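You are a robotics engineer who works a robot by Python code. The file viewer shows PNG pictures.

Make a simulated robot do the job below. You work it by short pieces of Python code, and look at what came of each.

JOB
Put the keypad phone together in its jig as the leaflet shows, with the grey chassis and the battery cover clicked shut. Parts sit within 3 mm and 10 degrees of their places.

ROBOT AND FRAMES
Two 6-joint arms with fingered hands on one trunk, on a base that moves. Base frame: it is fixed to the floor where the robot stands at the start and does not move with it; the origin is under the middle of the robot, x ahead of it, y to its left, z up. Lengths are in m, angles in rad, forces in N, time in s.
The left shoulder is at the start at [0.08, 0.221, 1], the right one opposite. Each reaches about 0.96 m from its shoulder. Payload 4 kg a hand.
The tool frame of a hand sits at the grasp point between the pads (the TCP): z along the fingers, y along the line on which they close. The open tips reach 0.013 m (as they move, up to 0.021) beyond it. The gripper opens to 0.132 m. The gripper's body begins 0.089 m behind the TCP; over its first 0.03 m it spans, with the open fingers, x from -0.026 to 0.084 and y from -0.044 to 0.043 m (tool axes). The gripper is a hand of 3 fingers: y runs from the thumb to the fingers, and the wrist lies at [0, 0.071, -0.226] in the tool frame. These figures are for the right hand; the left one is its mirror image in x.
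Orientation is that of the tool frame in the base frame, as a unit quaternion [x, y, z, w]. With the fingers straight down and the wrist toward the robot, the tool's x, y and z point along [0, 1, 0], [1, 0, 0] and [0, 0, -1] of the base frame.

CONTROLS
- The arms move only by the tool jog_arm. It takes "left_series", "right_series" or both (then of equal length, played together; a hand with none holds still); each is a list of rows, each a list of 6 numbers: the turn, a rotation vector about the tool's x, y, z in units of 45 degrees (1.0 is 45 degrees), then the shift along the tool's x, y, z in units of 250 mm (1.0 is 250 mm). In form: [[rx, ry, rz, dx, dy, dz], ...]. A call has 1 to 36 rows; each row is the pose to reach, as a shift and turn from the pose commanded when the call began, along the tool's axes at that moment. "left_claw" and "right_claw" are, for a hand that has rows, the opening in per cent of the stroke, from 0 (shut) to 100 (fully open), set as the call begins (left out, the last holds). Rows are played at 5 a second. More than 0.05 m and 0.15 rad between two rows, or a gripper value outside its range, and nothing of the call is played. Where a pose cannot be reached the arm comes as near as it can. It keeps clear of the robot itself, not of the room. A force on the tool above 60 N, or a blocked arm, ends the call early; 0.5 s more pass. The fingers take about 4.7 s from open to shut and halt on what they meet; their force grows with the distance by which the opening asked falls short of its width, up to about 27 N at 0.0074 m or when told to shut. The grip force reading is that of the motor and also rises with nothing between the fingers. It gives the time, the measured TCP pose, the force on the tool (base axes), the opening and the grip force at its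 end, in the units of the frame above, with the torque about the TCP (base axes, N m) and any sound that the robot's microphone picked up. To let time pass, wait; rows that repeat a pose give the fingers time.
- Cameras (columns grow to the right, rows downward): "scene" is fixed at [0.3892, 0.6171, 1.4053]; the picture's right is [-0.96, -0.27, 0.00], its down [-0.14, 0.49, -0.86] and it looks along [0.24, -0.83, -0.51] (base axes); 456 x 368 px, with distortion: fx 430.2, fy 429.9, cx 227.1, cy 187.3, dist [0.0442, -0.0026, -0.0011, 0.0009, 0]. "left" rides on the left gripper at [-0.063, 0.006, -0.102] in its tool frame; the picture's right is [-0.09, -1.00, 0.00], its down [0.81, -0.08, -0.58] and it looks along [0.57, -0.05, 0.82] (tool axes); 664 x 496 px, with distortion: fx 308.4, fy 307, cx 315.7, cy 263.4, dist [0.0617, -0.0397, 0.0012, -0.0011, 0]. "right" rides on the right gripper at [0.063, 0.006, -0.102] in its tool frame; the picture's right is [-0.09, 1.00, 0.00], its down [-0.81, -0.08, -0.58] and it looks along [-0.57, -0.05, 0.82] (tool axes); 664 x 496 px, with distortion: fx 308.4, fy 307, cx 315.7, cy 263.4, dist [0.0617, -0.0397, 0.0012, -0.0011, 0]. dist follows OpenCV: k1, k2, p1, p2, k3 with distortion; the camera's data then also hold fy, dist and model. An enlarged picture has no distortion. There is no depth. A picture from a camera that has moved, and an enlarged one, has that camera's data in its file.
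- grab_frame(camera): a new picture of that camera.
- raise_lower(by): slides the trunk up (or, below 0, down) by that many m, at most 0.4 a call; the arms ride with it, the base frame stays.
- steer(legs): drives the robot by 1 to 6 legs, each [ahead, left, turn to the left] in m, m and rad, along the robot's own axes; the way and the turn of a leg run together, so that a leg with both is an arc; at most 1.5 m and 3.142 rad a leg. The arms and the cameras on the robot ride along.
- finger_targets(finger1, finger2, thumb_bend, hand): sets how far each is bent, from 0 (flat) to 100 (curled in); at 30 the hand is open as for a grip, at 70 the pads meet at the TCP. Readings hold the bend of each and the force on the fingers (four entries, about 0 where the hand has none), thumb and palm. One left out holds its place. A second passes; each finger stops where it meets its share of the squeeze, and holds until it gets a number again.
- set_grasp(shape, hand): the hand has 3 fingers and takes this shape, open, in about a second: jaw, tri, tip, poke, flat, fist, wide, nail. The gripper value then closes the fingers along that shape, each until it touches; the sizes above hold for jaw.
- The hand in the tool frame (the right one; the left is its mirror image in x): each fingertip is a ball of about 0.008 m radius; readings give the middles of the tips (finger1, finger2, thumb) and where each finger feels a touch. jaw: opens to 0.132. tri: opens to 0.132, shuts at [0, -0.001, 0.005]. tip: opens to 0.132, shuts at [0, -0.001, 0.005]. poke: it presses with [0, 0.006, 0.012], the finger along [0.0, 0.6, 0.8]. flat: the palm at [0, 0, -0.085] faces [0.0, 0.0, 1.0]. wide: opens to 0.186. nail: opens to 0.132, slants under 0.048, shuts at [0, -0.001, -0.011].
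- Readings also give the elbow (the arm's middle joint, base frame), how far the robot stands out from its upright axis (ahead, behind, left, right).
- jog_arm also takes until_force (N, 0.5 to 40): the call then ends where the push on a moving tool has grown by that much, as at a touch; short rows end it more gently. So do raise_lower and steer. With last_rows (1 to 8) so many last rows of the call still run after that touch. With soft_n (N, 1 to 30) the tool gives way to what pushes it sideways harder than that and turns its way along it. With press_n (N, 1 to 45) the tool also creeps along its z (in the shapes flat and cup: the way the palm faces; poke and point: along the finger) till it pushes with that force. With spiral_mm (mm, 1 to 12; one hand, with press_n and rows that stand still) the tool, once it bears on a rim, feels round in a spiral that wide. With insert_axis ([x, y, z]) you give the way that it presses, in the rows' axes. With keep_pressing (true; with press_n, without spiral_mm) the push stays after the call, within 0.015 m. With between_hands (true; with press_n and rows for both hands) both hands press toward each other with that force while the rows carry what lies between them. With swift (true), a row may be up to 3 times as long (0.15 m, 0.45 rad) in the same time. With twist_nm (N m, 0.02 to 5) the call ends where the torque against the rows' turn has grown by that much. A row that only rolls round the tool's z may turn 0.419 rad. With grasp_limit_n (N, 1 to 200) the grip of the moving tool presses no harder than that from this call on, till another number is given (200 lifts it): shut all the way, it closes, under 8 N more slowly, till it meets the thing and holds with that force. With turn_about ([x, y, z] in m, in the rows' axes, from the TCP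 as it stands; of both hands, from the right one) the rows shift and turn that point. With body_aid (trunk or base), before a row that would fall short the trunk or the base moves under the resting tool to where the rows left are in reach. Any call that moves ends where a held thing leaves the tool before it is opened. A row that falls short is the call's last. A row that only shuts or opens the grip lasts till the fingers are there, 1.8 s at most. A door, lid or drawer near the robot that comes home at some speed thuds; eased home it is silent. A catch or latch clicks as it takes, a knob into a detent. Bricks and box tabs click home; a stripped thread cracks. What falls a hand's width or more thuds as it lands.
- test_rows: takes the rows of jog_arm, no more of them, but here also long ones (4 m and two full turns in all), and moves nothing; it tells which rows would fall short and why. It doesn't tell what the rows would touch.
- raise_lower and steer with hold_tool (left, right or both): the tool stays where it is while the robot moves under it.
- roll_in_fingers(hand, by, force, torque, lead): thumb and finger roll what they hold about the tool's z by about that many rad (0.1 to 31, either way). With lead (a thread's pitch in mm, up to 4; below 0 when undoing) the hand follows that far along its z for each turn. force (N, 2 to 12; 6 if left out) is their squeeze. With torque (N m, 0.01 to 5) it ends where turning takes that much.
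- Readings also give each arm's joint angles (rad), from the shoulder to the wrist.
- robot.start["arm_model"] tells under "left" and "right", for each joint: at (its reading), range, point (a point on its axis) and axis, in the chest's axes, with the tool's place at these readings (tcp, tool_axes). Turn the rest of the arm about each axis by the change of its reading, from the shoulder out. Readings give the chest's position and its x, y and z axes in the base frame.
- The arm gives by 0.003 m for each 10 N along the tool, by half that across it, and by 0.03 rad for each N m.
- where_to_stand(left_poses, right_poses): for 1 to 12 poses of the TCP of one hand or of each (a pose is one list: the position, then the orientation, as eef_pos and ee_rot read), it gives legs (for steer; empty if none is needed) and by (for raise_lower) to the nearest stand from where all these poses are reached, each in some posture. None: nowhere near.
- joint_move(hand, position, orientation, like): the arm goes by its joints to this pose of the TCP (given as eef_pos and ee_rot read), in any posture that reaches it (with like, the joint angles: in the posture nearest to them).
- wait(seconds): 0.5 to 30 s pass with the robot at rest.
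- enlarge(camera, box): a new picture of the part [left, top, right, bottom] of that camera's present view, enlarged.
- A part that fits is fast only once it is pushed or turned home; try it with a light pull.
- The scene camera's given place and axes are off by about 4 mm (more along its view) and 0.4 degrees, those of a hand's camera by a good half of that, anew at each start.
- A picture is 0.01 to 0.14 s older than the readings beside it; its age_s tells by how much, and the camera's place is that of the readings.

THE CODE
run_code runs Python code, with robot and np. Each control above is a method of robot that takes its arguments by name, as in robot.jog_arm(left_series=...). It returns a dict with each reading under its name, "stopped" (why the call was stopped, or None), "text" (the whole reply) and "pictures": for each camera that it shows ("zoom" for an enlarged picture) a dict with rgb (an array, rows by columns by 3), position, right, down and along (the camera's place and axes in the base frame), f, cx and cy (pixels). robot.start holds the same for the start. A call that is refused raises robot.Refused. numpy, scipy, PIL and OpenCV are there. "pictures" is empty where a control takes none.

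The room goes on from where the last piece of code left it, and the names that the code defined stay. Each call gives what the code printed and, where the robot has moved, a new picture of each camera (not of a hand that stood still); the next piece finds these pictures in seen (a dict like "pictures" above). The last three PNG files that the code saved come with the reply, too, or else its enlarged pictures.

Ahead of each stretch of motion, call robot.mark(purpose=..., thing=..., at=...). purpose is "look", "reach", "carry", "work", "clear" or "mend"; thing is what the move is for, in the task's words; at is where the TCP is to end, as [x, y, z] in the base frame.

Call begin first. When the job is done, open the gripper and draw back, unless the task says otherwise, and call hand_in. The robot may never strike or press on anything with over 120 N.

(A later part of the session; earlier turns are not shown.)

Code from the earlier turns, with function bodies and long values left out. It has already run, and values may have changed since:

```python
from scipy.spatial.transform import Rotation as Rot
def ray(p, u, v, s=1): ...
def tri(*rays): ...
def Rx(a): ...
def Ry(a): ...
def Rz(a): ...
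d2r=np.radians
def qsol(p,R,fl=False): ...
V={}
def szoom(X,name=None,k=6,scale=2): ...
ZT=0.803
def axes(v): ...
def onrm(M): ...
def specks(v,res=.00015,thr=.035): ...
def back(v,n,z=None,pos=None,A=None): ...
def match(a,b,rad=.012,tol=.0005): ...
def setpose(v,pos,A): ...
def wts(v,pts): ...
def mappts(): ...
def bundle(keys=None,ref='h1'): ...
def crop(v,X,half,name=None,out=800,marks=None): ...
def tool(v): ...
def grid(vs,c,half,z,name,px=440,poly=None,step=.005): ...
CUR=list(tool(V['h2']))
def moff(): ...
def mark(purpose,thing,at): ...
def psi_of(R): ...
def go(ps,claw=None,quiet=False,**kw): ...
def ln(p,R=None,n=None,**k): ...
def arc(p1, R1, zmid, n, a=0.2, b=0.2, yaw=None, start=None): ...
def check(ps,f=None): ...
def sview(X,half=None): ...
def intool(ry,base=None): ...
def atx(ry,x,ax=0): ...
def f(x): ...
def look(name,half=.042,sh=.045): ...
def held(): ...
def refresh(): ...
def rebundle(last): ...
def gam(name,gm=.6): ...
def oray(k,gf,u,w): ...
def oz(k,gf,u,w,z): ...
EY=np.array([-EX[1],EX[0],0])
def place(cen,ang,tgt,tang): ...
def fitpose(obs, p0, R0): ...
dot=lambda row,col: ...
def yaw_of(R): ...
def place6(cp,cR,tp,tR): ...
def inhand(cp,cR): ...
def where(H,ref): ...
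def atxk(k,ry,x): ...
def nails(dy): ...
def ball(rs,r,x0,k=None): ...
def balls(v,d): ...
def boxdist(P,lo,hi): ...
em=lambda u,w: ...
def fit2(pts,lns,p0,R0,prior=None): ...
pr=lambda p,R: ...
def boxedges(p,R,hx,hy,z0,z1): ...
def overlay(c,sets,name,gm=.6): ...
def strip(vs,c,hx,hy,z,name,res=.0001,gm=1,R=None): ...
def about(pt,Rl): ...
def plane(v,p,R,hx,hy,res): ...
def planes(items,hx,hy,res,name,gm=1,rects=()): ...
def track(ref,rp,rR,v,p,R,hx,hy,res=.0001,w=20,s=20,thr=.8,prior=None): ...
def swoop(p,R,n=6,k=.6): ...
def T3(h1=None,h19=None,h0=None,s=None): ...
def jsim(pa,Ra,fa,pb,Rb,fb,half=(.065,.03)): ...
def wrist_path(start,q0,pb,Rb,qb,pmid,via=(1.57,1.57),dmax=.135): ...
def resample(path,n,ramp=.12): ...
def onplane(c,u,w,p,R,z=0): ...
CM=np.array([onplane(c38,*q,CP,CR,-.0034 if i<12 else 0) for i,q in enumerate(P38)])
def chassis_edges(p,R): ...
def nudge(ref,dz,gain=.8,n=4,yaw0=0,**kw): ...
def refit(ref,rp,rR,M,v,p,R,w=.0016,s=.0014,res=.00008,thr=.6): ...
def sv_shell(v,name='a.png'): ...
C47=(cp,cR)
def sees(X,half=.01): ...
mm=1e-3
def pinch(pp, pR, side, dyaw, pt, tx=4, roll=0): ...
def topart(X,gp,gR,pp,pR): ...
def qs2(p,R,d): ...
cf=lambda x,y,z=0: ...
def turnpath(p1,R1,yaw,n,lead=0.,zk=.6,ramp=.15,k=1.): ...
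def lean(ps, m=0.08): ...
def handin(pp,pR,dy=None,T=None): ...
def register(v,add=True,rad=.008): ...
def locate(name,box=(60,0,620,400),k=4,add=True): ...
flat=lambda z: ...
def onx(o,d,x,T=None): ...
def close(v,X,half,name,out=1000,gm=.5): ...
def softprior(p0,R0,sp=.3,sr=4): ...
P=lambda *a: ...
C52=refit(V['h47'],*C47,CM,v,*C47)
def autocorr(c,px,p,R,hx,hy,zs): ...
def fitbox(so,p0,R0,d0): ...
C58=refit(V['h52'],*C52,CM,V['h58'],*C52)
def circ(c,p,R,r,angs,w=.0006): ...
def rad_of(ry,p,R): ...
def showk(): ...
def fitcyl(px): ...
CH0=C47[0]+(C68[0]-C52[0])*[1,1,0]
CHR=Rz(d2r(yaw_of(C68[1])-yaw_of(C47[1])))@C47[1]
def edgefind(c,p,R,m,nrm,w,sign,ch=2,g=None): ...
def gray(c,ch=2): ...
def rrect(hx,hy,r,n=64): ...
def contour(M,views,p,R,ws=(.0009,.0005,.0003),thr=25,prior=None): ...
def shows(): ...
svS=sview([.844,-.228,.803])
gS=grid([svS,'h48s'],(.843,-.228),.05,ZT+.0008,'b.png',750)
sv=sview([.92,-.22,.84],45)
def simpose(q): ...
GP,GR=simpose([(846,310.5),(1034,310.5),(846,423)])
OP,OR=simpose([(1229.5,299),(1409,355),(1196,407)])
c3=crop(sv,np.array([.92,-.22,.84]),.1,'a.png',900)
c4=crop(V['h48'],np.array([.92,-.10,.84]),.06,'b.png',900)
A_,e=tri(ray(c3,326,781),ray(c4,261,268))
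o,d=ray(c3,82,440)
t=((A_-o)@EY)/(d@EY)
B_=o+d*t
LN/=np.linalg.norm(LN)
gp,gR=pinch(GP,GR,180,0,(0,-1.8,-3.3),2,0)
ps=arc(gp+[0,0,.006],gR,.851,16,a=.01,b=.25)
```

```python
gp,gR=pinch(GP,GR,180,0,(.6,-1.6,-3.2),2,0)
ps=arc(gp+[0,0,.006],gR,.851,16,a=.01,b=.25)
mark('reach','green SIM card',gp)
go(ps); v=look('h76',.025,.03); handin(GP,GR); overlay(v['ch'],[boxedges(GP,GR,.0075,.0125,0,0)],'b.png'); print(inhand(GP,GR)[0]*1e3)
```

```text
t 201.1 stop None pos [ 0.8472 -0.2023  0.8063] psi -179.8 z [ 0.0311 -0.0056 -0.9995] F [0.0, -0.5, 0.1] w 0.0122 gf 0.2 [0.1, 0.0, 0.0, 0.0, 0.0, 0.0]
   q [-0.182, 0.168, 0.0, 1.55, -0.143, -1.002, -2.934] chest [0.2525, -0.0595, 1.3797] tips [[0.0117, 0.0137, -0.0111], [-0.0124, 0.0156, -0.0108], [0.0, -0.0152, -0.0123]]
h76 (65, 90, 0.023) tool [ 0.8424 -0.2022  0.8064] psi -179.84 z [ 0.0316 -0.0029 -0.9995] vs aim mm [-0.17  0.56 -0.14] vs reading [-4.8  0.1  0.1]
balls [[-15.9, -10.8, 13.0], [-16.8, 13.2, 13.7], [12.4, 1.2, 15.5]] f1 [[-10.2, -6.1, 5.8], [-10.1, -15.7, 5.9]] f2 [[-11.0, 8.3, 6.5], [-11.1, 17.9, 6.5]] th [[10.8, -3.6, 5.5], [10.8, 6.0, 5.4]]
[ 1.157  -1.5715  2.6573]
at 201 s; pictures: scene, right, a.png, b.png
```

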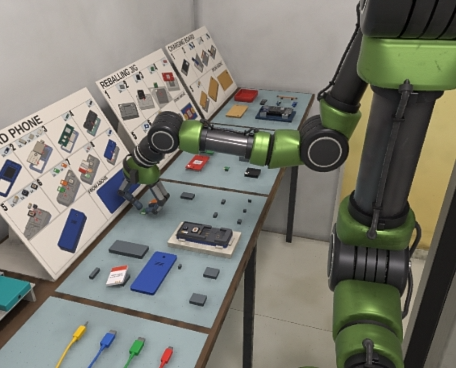

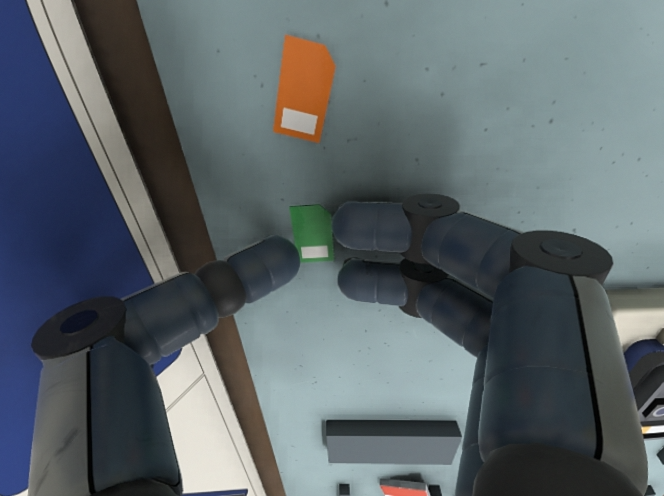

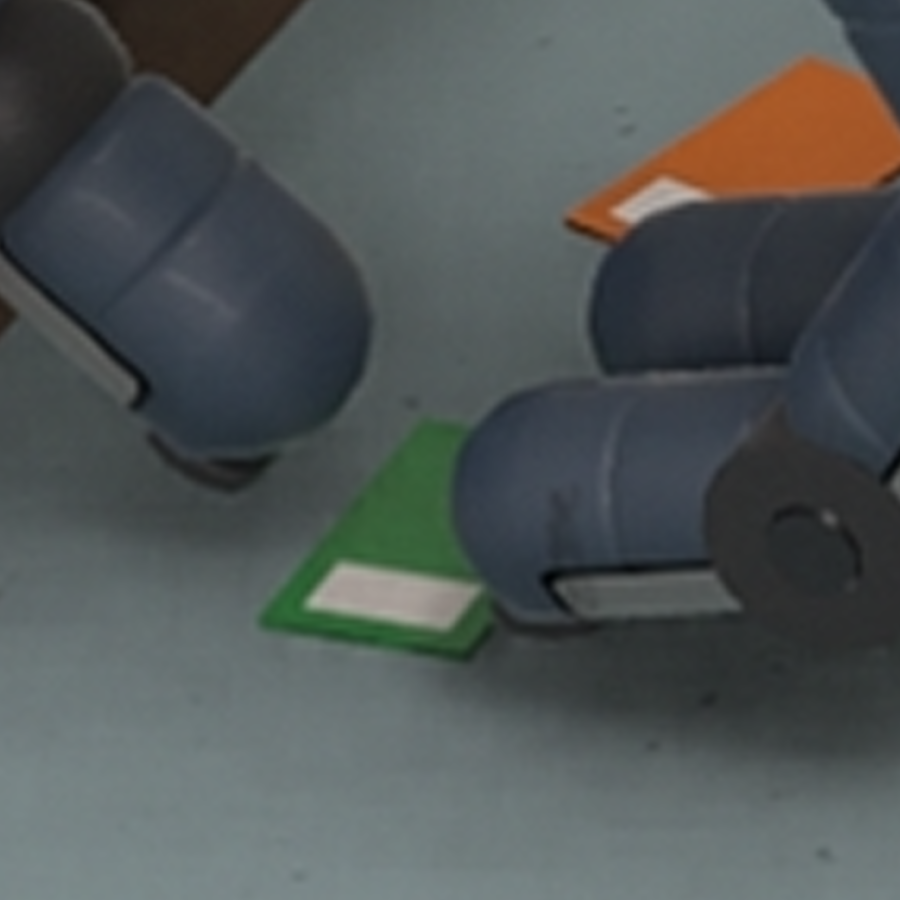

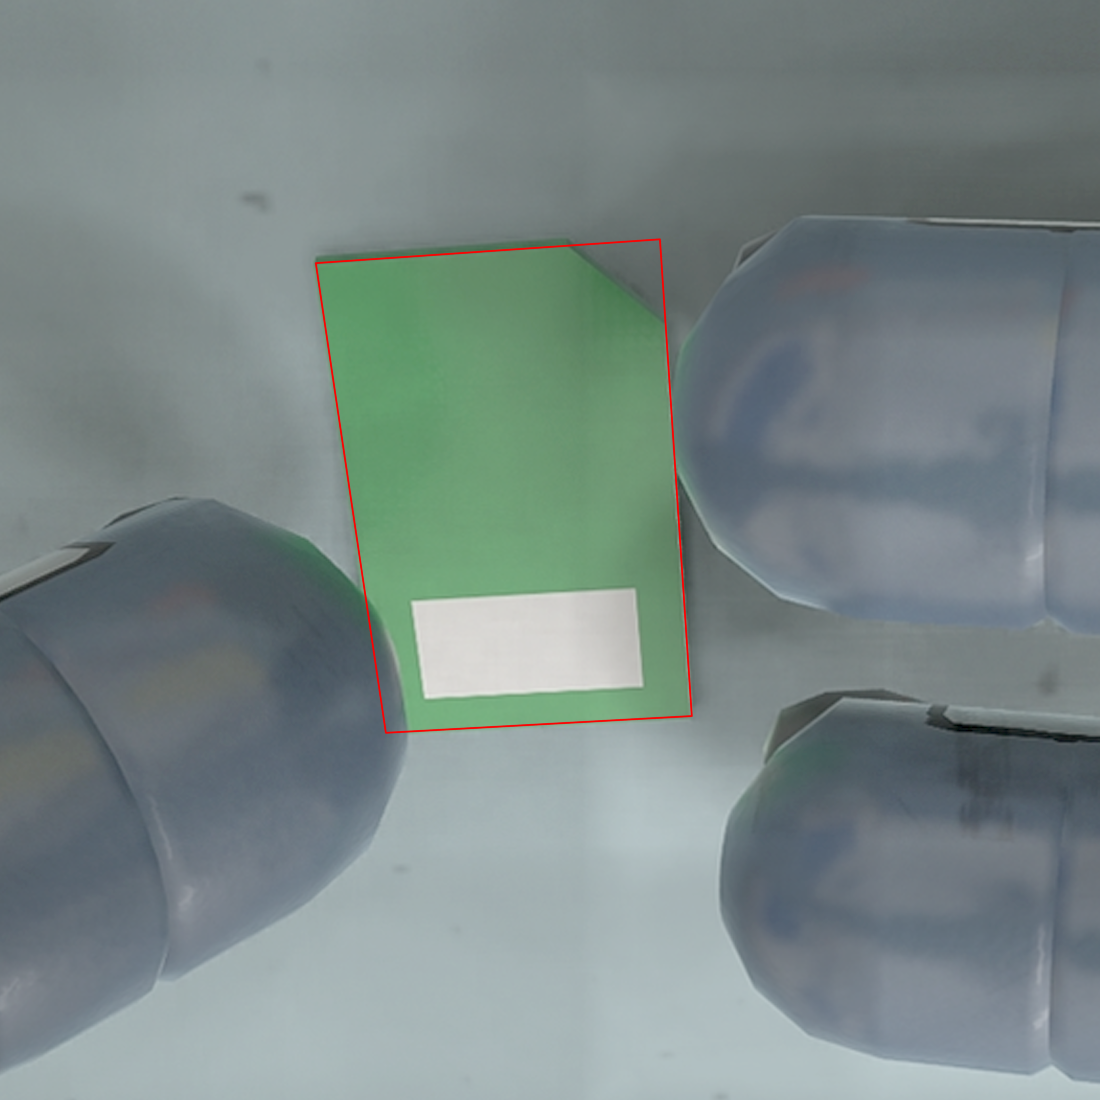

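```python
t=(CUR[0]+np.array(P(0,-.4,0)),CUR[1])
go([t]*5,press_n=3); v=look('h77',.025,.022); handin(GP,GR); overlay(v['ch'],[boxedges(GP,GR,.0075,.0125,0,0)],'b.png'); print(inhand(GP,GR)[0]*1e3); gam('a.png')
```

```text
t 202.6 stop None pos [ 0.8475 -0.2011  0.799 ] psi -179.8 z [ 0.0311 -0.0056 -0.9995] F [0.7, 0.0, 1.5] w 0.0124 gf 0.0 [0.0, 0.0, 0.0, 0.1, 1.2, 0.0]
   q [-0.182, 0.169, 0.0, 1.531, -0.145, -0.984, -2.93] chest [0.2523, -0.0595, 1.3797] tips [[0.0117, 0.0137, -0.0111], [-0.0124, 0.0156, -0.0108], [0.0, -0.0152, -0.0123]]
   >> right_mean force: [0.11, -0.11, 0.09]
   >> right_touch: [-, -, [-0.0015, -0.0125, -0.0028]]
h77 (70, 82, 0.017) tool [ 0.8433 -0.2024  0.8007] psi -179.85 z [ 0.0325 -0.0028 -0.9995] vs aim mm [-0.86 -0.64  0.85] vs reading [-4.2 -1.3  1.7]
balls [[-15.1, -11.1, 7.3], [-16.0, 12.9, 8.0], [13.3, 1.0, 9.9]] f1 [[-9.3, -6.3, 0.2], [-9.3, -15.9, 0.2]] f2 [[-10.2, 8.1, 0.9], [-10.2, 17.7, 0.8]] th [[11.6, -3.8, -0.2], [11.6, 5.8, -0.2]]
[ 0.9642 -0.9295 -3.0218]
at 203 s; pictures: scene, right, b.png, a.png
```

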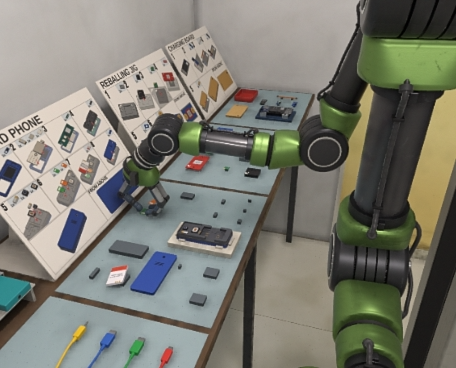

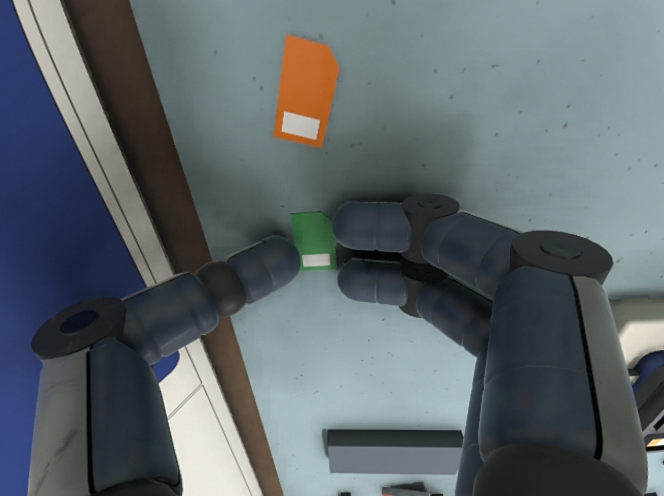

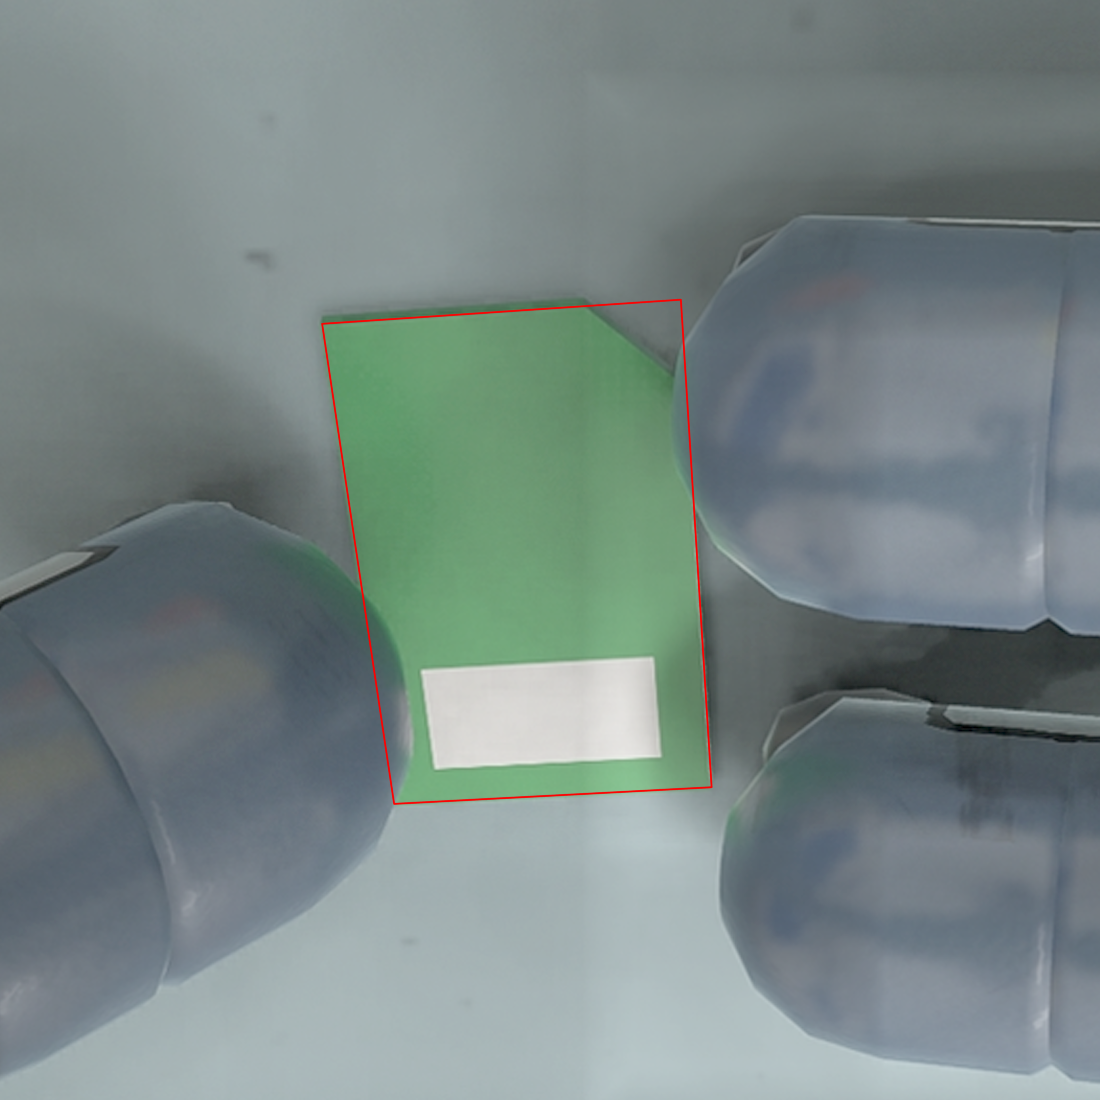

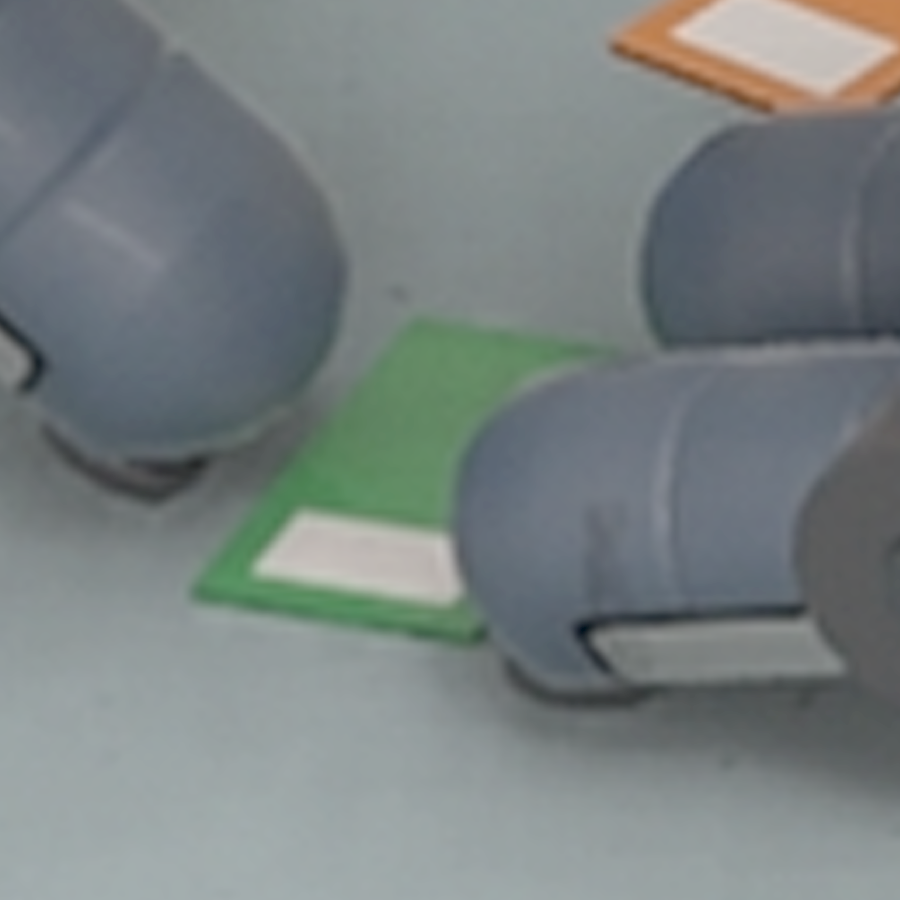

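```python
t=about(P(0,-12.5,-2.5),Rx(d2r(1.5)))
go([t]*5,press_n=4); v=look('h78',.025,.022); handin(GP,GR); print(inhand(GP,GR)[0]*1e3); gam('a.png')
```

```text
t 203.9 stop None pos [ 0.8479 -0.2011  0.7987] psi -179.8 z [ 0.0608 -0.0042 -0.9981] F [-1.3, 1.5, 4.8] w 0.013 gf 0.1 [0.9, 2.5, 0.0, 0.1, 1.2, 0.0]
   q [-0.183, 0.155, 0.0, 1.541, -0.154, -0.951, -2.923] chest [0.2508, -0.0594, 1.3808] tips [[0.0117, 0.0137, -0.0111], [-0.012, 0.0143, -0.011], [0.0002, -0.0168, -0.0115]]
   >> right_mean force: [-0.98, -0.18, 3.81]
   >> right_touch: [[0.011, 0.0141, -0.0031], [-0.0115, 0.0155, -0.0022], [-0.0014, -0.0141, -0.0005]]
h78 (64, 99, 0.017) tool [ 0.8437 -0.2023  0.8004] psi -179.84 z [ 0.0622 -0.0037 -0.9981] vs aim mm [-0.85 -0.59  0.79] vs reading [-4.2 -1.2  1.7]
balls [[-15.8, -11.0, 6.5], [-16.7, 13.0, 7.1], [14.1, 1.1, 10.0]] f1 [[-9.9, -6.2, -0.6], [-9.9, -15.8, -0.5]] f2 [[-10.7, 8.2, 0.1], [-10.8, 17.8, 0.1]] th [[12.8, -3.8, -0.1], [12.8, 5.8, -0.2]]
[ 1.015  -0.6446 -3.3587]
at 204 s; pictures: scene, b.png, a.png
```

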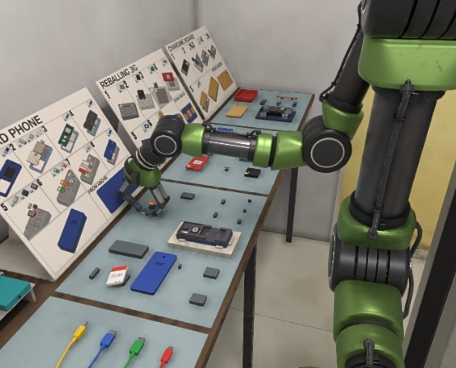

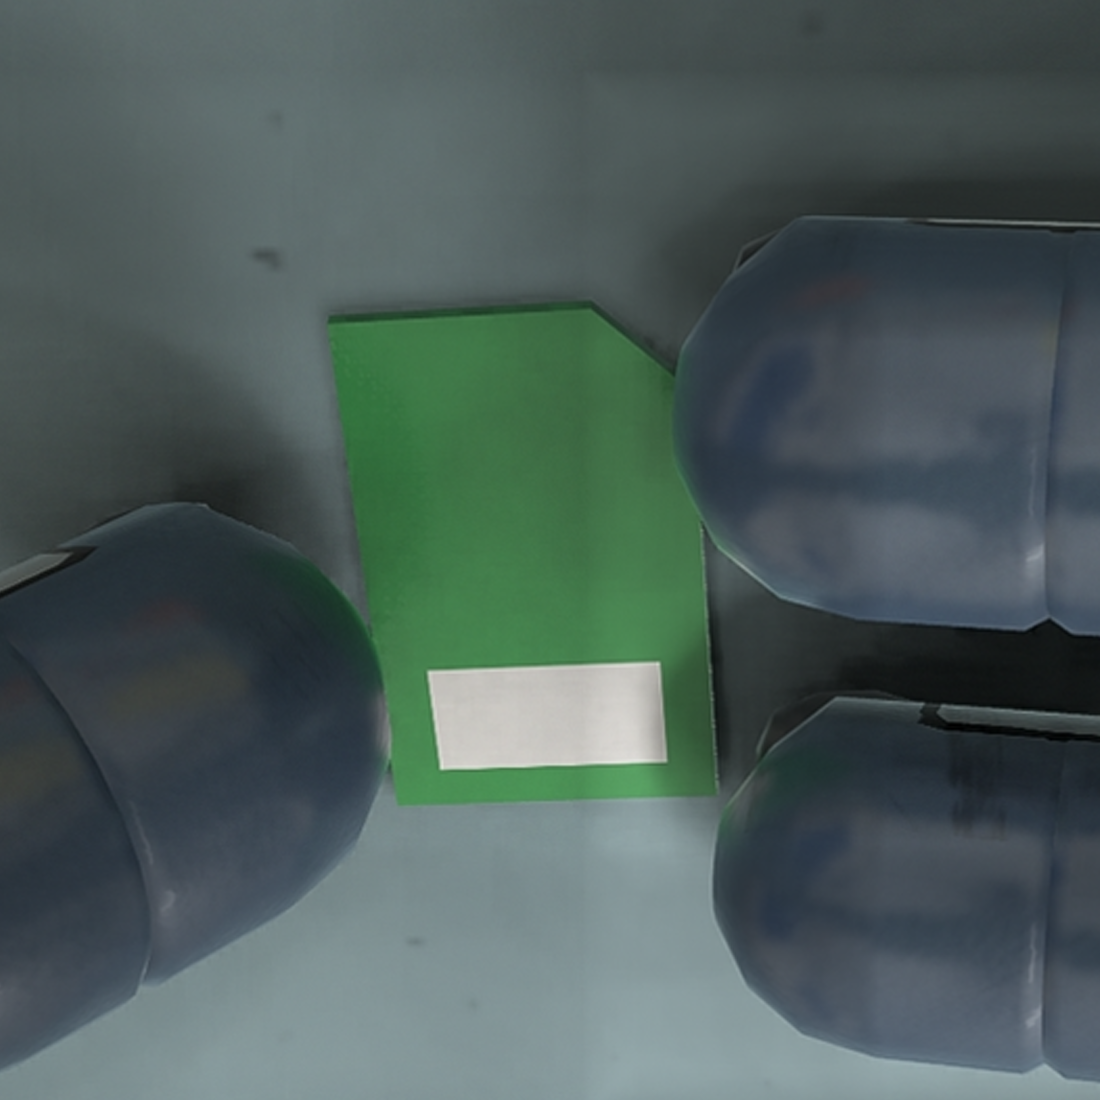

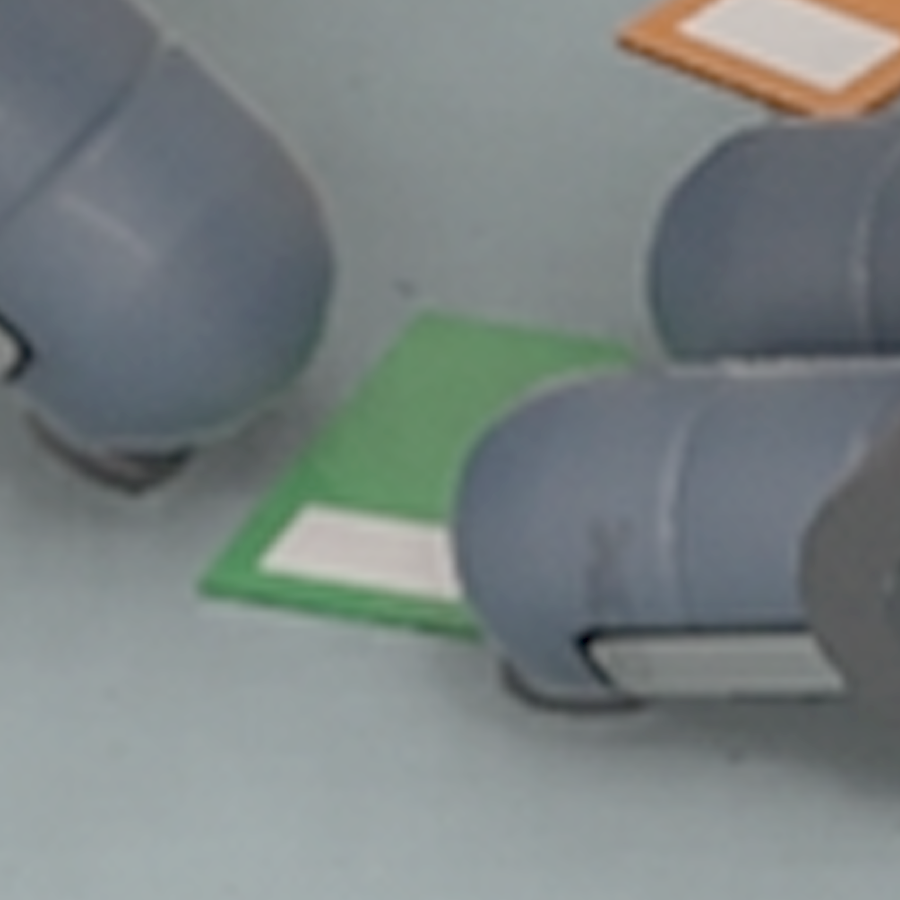

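```python
go([tuple(CUR)]*5,claw=0,grasp_limit_n=4,press_n=3); v=look('h79',.025,.022); handin(GP,GR); print(inhand(GP,GR)[0]*1e3)
overlay(v['ch'],[boxedges(GP,GR,.0075,.0125,0,0)],'b.png'); overlay(v['cs'],[boxedges(GP,GR,.0075,.0125,0,0)],'a.png')
```

```text
t 205.5 stop None pos [ 0.8479 -0.2015  0.7989] psi -179.8 z [ 0.0622 -0.0056 -0.998 ] F [1.4, -0.8, 3.0] w 0.0055 gf 3.9 [2.8, 3.6, 0.0, 0.0, 7.6, 0.0]
   q [-0.183, 0.154, 0.0, 1.545, -0.155, -0.953, -2.923] chest [0.253, -0.0597, 1.3798] tips [[0.0123, 0.0093, -0.0109], [-0.0126, 0.0099, -0.0109], [-0.0004, -0.0128, -0.0112]]
   >> right_mean force: [1.2, -0.03, 2.63]
   >> right_touch: [[0.0074, 0.0047, -0.0028], [-0.0092, 0.0061, -0.0036], [-0.0027, -0.0102, -0.0024]]
h79 (66, 83, 0.013) tool [ 0.8436 -0.2028  0.8006] psi -179.86 z [ 0.0622 -0.0043 -0.9981] vs aim mm [-0.87 -0.68  0.81] vs reading [-4.3 -1.3  1.7]
balls [[-11.6, -11.5, 7.1], [-12.8, 12.5, 7.7], [9.7, 0.6, 10.1]] f1 [[-5.4, -6.7, 0.3], [-5.4, -16.3, 0.4]] f2 [[-6.6, 7.7, 1.0], [-6.6, 17.3, 0.9]] th [[8.0, -4.3, 0.1], [8.0, 5.3, 0.0]]
[ 0.5191 -0.658  -3.1351]
at 205 s; pictures: scene, right, b.png, a.png
```

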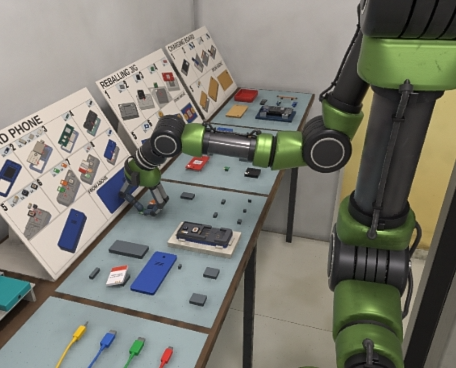

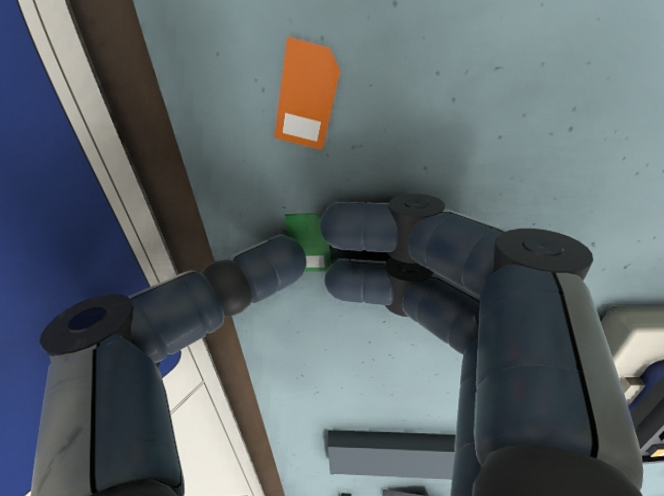

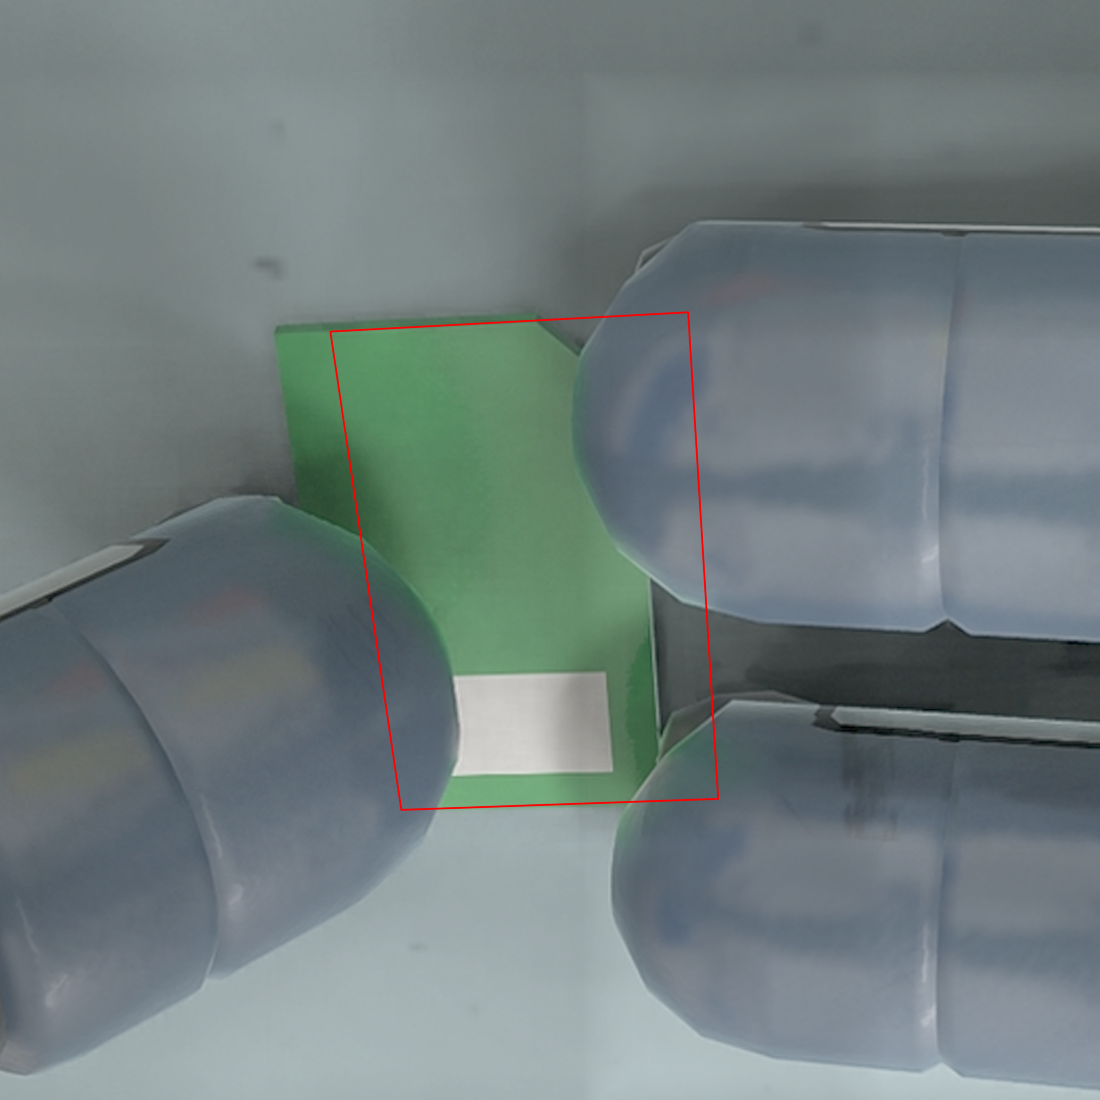

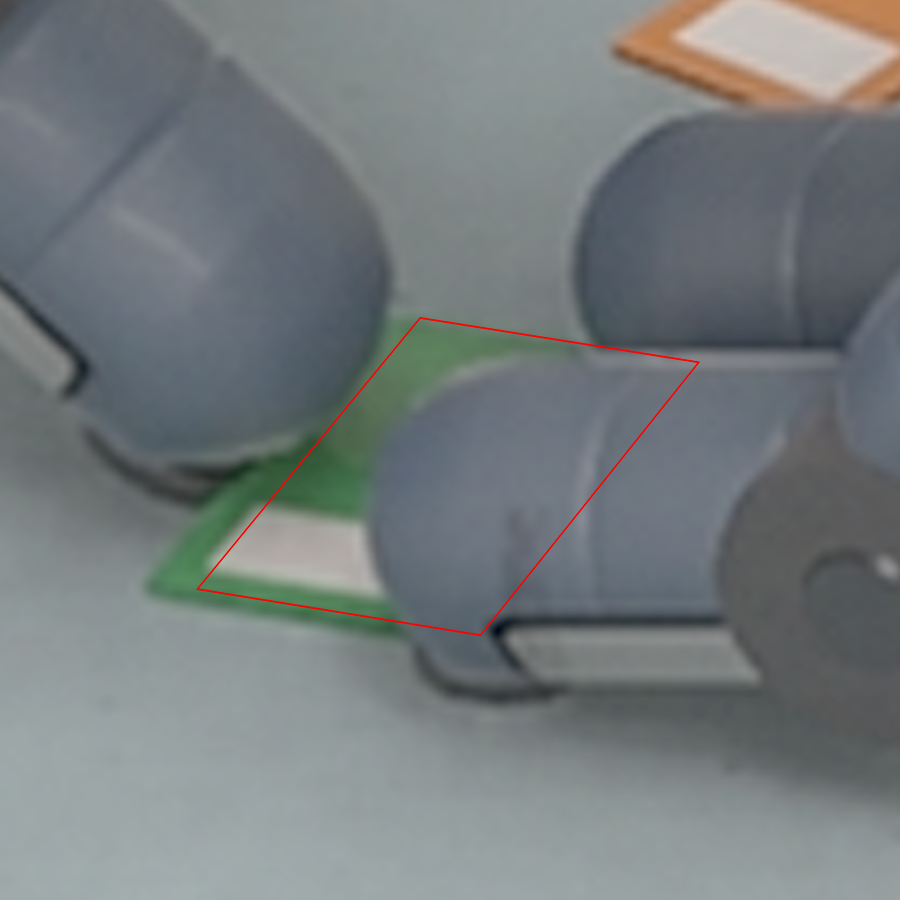

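```python
c76=V['h76']['ch']; LB=[onplane(c76,*q,GP,GR) for q in((411,601),(636,589),(643,687),(424,699))]; print(np.round(np.array(LB)*1e3,2))
def polyM(pts,sg,step=.001):
    out=[]; c=np.mean(pts,0)
    for a,b in zip(pts,list(pts[1:])+[pts[0]]):
        L=np.linalg.norm(b-a); t=(b-a)/L; n=np.cross(t,[0,0,1.]); n*=np.sign(n@(a-c))
        out+=[(a+t*s,n,sg) for s in np.arange(.0008,L-.0007,step)]
    return out
LM=polyM(LB,-1); OM=polyM([np.array(P(*q,0)) for q in((7.5,12.5),(7.5,-12.5),(-3.5,-12.5),(-7.5,-8.5),(-7.5,12.5))],1)
g0,gR0=contour(LM+OM,[(v['ch'],1),(v['cs'],.5)],GP+[.0024,0,0],GR,thr=12)
H=inhand(g0,gR0); print(H[0]*1e3)
C75=refit(V['h52'],*C52,CM,V['h75'],*C52)
Rt=CHR@Ry(d2r(15)); tp,tR=place6(g0,gR0,cf(-32.9,.15,2.5),Rt); handin(CH0,CHR,23,T=(tp,tR))
mark('carry','green SIM card',tp-[0,0,.006])
r=go(ln(CUR[0]+[0,0,.012],None,n=3))
if held() and not r['stopped']:
    ps=arc(tp,tR,.85,17,a=.15,b=.15); print(np.round([p for p,R in ps],3)[::2])
    if check(ps):
        go(ps)
v=look('h80',.025,.025); p_,R_=where(H,cf(-33.1,.15)); c=close(v,p_,.018,None)
overlay(c,[boxedges(p_,R_,.0075,.0125,0,0),boxedges(cf(-33.1,.15,-5.85),CHR,.0079,.0129,0,0)],'b.png',.45); overlay(v['cs'],[boxedges(p_,R_,.0075,.0125,0,0)],'a.png',.45)
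```

```text
[[ 5.36  5.05  0.  ]
 [-5.3   5.11  0.  ]
 [-5.27 10.67 -0.  ]
 [ 5.38 10.66  0.  ]]
contour [37, 41] res 0.020 [ 0.8466 -0.2033  0.8037] yaw -0.34 [-0.0012 -0.0031  1.    ]
[ 0.4977 -3.1756 -2.9069]
refit n 11 res 0.014 off [-0.14  0.06 12.48] yaw 0.32 [-0.0064  0.0048  1.    ]
balls [[-45.1, -11.4, 13.2], [-46.2, 12.6, 14.1], [-22.8, 0.8, 10.3]] f1 [[-40.9, -6.6, 5.0], [-40.8, -16.2, 5.1]] f2 [[-41.9, 7.8, 5.9], [-42.0, 17.4, 5.9]] th [[-27.0, -4.1, 1.1], [-27.1, 5.5, 1.0]]
t 206.5 stop None pos [ 0.8469 -0.2019  0.8101] psi -179.7 z [ 0.058  -0.0041 -0.9983] F [-0.4, -0.1, 0.5] w 0.005 gf 3.9 [2.3, 2.1, 0.0, 0.0, 4.5, 0.0]
   q [-0.183, 0.154, 0.0, 1.576, -0.152, -0.986, -2.929] chest [0.2532, -0.0598, 1.3798] tips [[0.0118, 0.01, -0.0103], [-0.0121, 0.0095, -0.0098], [-0.0004, -0.0128, -0.0112]]
   >> right_touch: [[0.008, 0.0058, -0.0029], [-0.008, 0.0045, -0.0033], [-0.0026, -0.0094, -0.0013]]
[[ 0.844 -0.203  0.816]
 [ 0.837 -0.2    0.836]
 [ 0.809 -0.191  0.85 ]
 [ 0.768 -0.176  0.85 ]
 [ 0.72  -0.159  0.85 ]
 [ 0.675 -0.143  0.85 ]
 [ 0.639 -0.131  0.848]
 [ 0.621 -0.125  0.839]
 [ 0.621 -0.124  0.834]]
step 0.025 0.028 margins [0.07, 0.06, 0.09, 0.14, 0.2, 0.27, 0.33, 0.37, 0.38, 0.38] [-0.5377 -0.1807  0.      2.0508 -0.2591 -1.4426 -2.6217]
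every row is in reach
t 210.4 stop None pos [ 0.623  -0.1234  0.8331] psi 179.9 z [-0.1984 -0.0041 -0.9801] F [-0.7, 0.1, 0.4] w 0.005 gf 4.2 [2.3, 2.3, 0.0, 0.0, 4.6, 0.0]
   q [-0.534, -0.175, 0.0, 2.04, -0.251, -1.435, -2.628] chest [0.2516, -0.059, 1.3813] tips [[0.0118, 0.01, -0.0103], [-0.0121, 0.0095, -0.0098], [-0.0004, -0.0128, -0.0112]]
   >> right_touch: [[0.0073, 0.0055, -0.0029], [-0.0085, 0.0052, -0.0029], [-0.0028, -0.0102, -0.0024]]
h80 (60, 82, 0.019) tool [ 0.6198 -0.1239  0.8337] psi 179.81 z [-0.1969 -0.0022 -0.9804] vs aim mm [-0.81  0.45 -0.32] vs reading [-3.2 -0.5  0.6]
part off mm [-0.62  0.44  2.17] yaw off 0.59 normal [ 0.2563 -0.0055  0.9666]
at 210 s; pictures: scene, right, b.png, a.png
```

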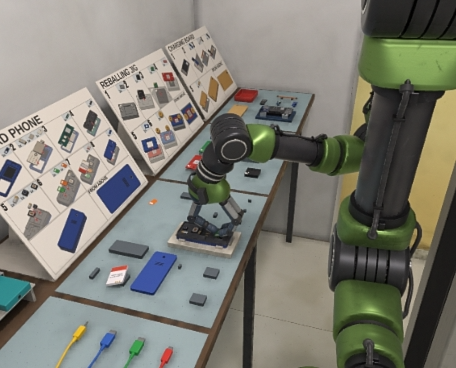

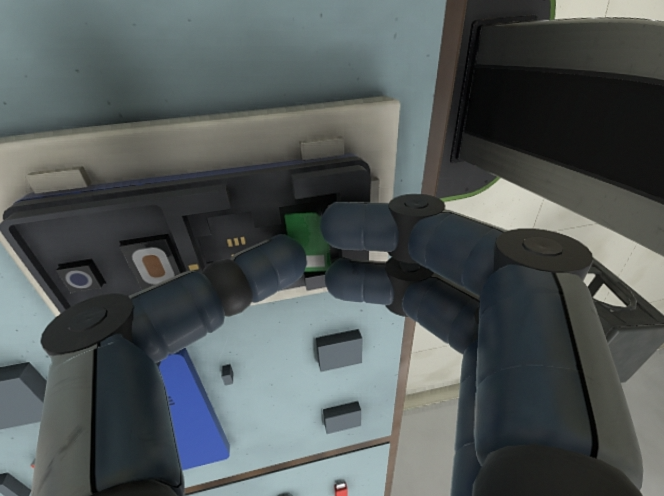

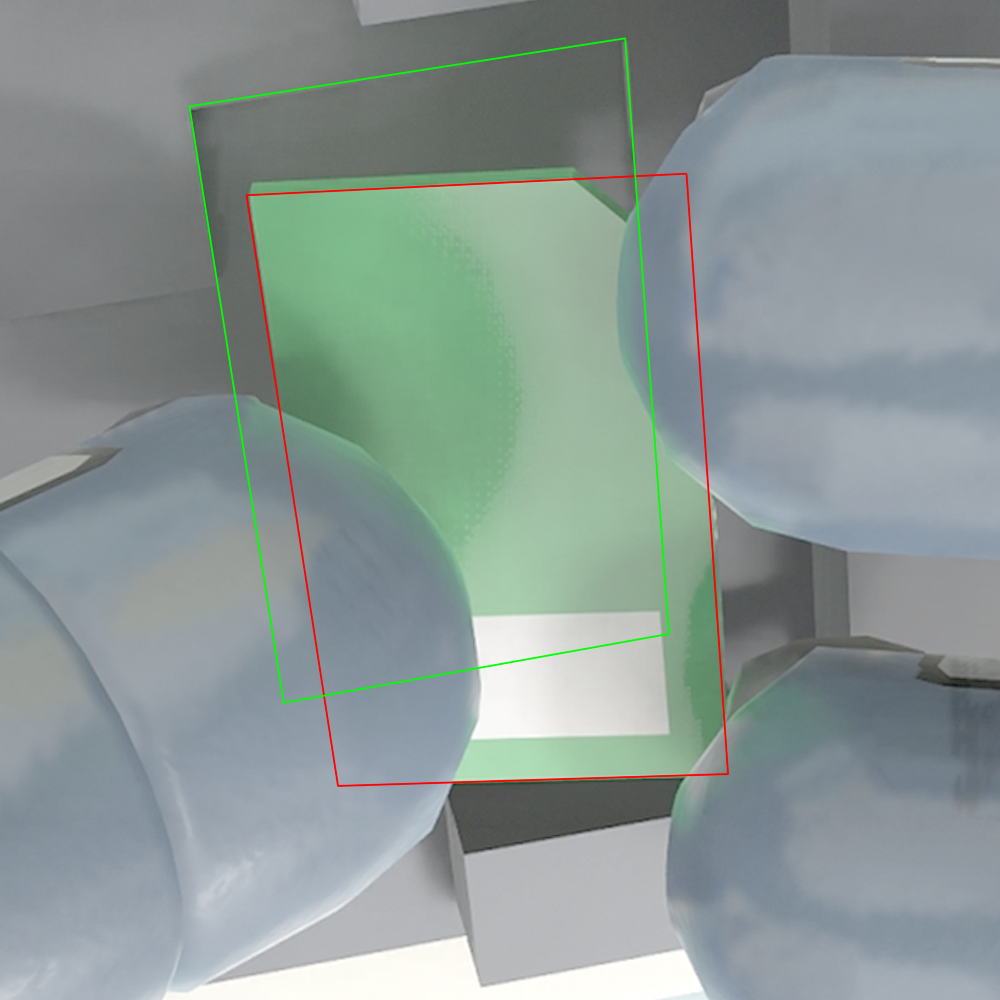

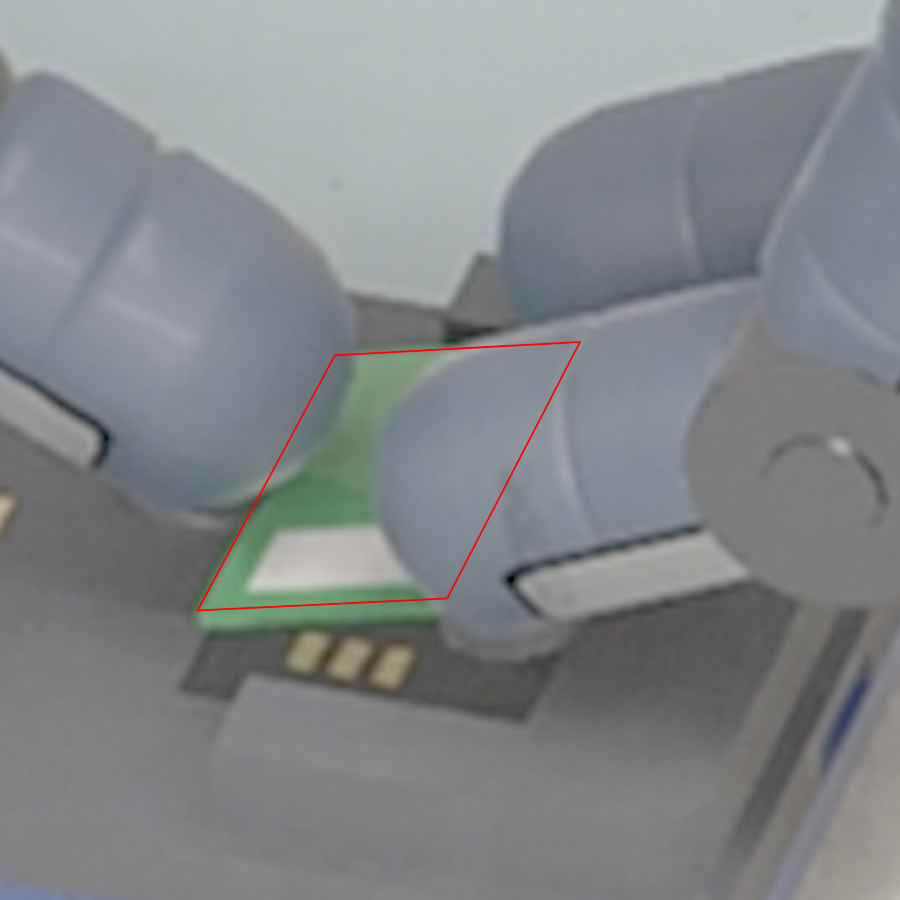

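```python
p2,R2=contour(LM+[(m,n,-1) for m,n,s in OM],[(c,1),(v['cs'],.5)],p_,R_,thr=15,prior=lambda p,R:np.r_[(p-p_)/.0004,Rot.from_matrix(R@R_.T).as_rotvec()/.03])
print((p2-p_)@CHR*1e3,np.degrees(Rot.from_matrix(R_.T@R2).as_rotvec()))
WALLS=[((6.8,12),(-24,24)),((-58,-47.1),(-24,24)),((-9,12),(17.55,24)),((-9,12),(-24,-17.25)),((-58,-31),(17.55,24)),((-58,-31),(-24,-17.25))]
def clear(T,tips=((12,9.8,-10.3),(-12.1,9.8,-10.5),(-.2,-12.6,-11.4))):
    out=[]
    for i,t in enumerate(tips):
        e=np.array(t)+((0,22,-5.6) if i<2 else (0,-44,-35)); pts=topart(np.linspace(t,e,30),*T,CH0,CHR); r=np.linspace(*((7.95,8.2) if i<2 else (8.85,10.5)),30)
        d=np.min([np.linalg.norm(pts-np.c_[np.clip(pts[:,0],*w[0]),np.clip(pts[:,1],*w[1]),np.minimum(pts[:,2],0)],axis=1) for w in WALLS]+[pts[:,2]+(5.85 if i<2 else 6.75)],0)-r
        out.append(round(float(d.min()),2))
    return out
GE=np.array(P(7.5,0,-.8)); pe=p2+R2@GE; H=inhand(pe,R2); Hs=inhand(p2,R2); ET=cf(-25.6,.15,-5.85)
for pit in (12,15,17,19,21): print(pit,[clear(place6(pe,R2,ET+[0,0,dz*mm],CHR@Ry(d2r(pit)))) for dz in (0,-.5)])
```

```text
contour [44, 36] res 0.014 [ 0.6234 -0.1244  0.8359] yaw -0.67 [0.2534 0.0021 0.9673]
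[-0.1056 -0.0485 -0.0153] [-0.4319 -0.1755  0.0114]
12 [[-1.51, -1.38, 1.4], [-1.98, -1.86, 0.9]]
15 [[-0.44, -0.21, 1.2], [-0.88, -0.68, 0.7]]
17 [[0.33, 0.55, 1.0], [-0.11, 0.1, 0.5]]
19 [[1.13, 1.26, 0.9], [0.67, 0.82, 0.4]]
21 [[1.86, 2.03, 0.7], [1.43, 1.59, 0.2]]
at 210 s; pictures: none, as the robot has not moved
```

```python
T=place6(pe,R2,ET+[0,0,.0009],CHR@Ry(d2r(19)))
go(swoop(*T,4)); v=locate('h81'); pm,Rm=where(H,ET)
def showg(cx):
    p=CUR[0]+CUR[1]@Hs[0]; c=close(v,p,.018,None); overlay(c,[boxedges(p,Rm,.0075,.0125,0,0),boxedges(cf(cx,.15,-5.85),CHR,.0079,.0129,0,0)],'b.png',.45); return c
c=showg(-33.1)
```

```text
t 211.5 stop None pos [ 0.625  -0.1242  0.8308] psi 179.4 z [-0.269   0.0013 -0.9631] F [-0.2, 0.4, -0.1] w 0.005 gf 4.0 [2.1, 2.3, 0.0, 0.0, 4.5, 0.0]
   q [-0.503, -0.133, 0.0, 1.997, -0.206, -1.489, -2.651] chest [0.2517, -0.059, 1.3813] tips [[0.0118, 0.01, -0.0103], [-0.0121, 0.0095, -0.0098], [-0.0004, -0.0128, -0.0112]]
   >> right_touch: [[0.0075, 0.0051, -0.0033], [-0.0086, 0.005, -0.0031], [-0.0043, -0.0102, -0.0022]]
h81 (45, 75, 0.018) tool [ 0.6213 -0.124   0.8308] psi 179.39 z [-0.2671  0.003  -0.9637] vs aim mm [0.22 0.25 0.74] vs reading [-3.7  0.2  0. ]
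part off mm [0.22 0.24 1.63] yaw off 0.18 normal [ 0.3225 -0.0036  0.9465]
at 211 s; pictures: scene, right, b.png
```

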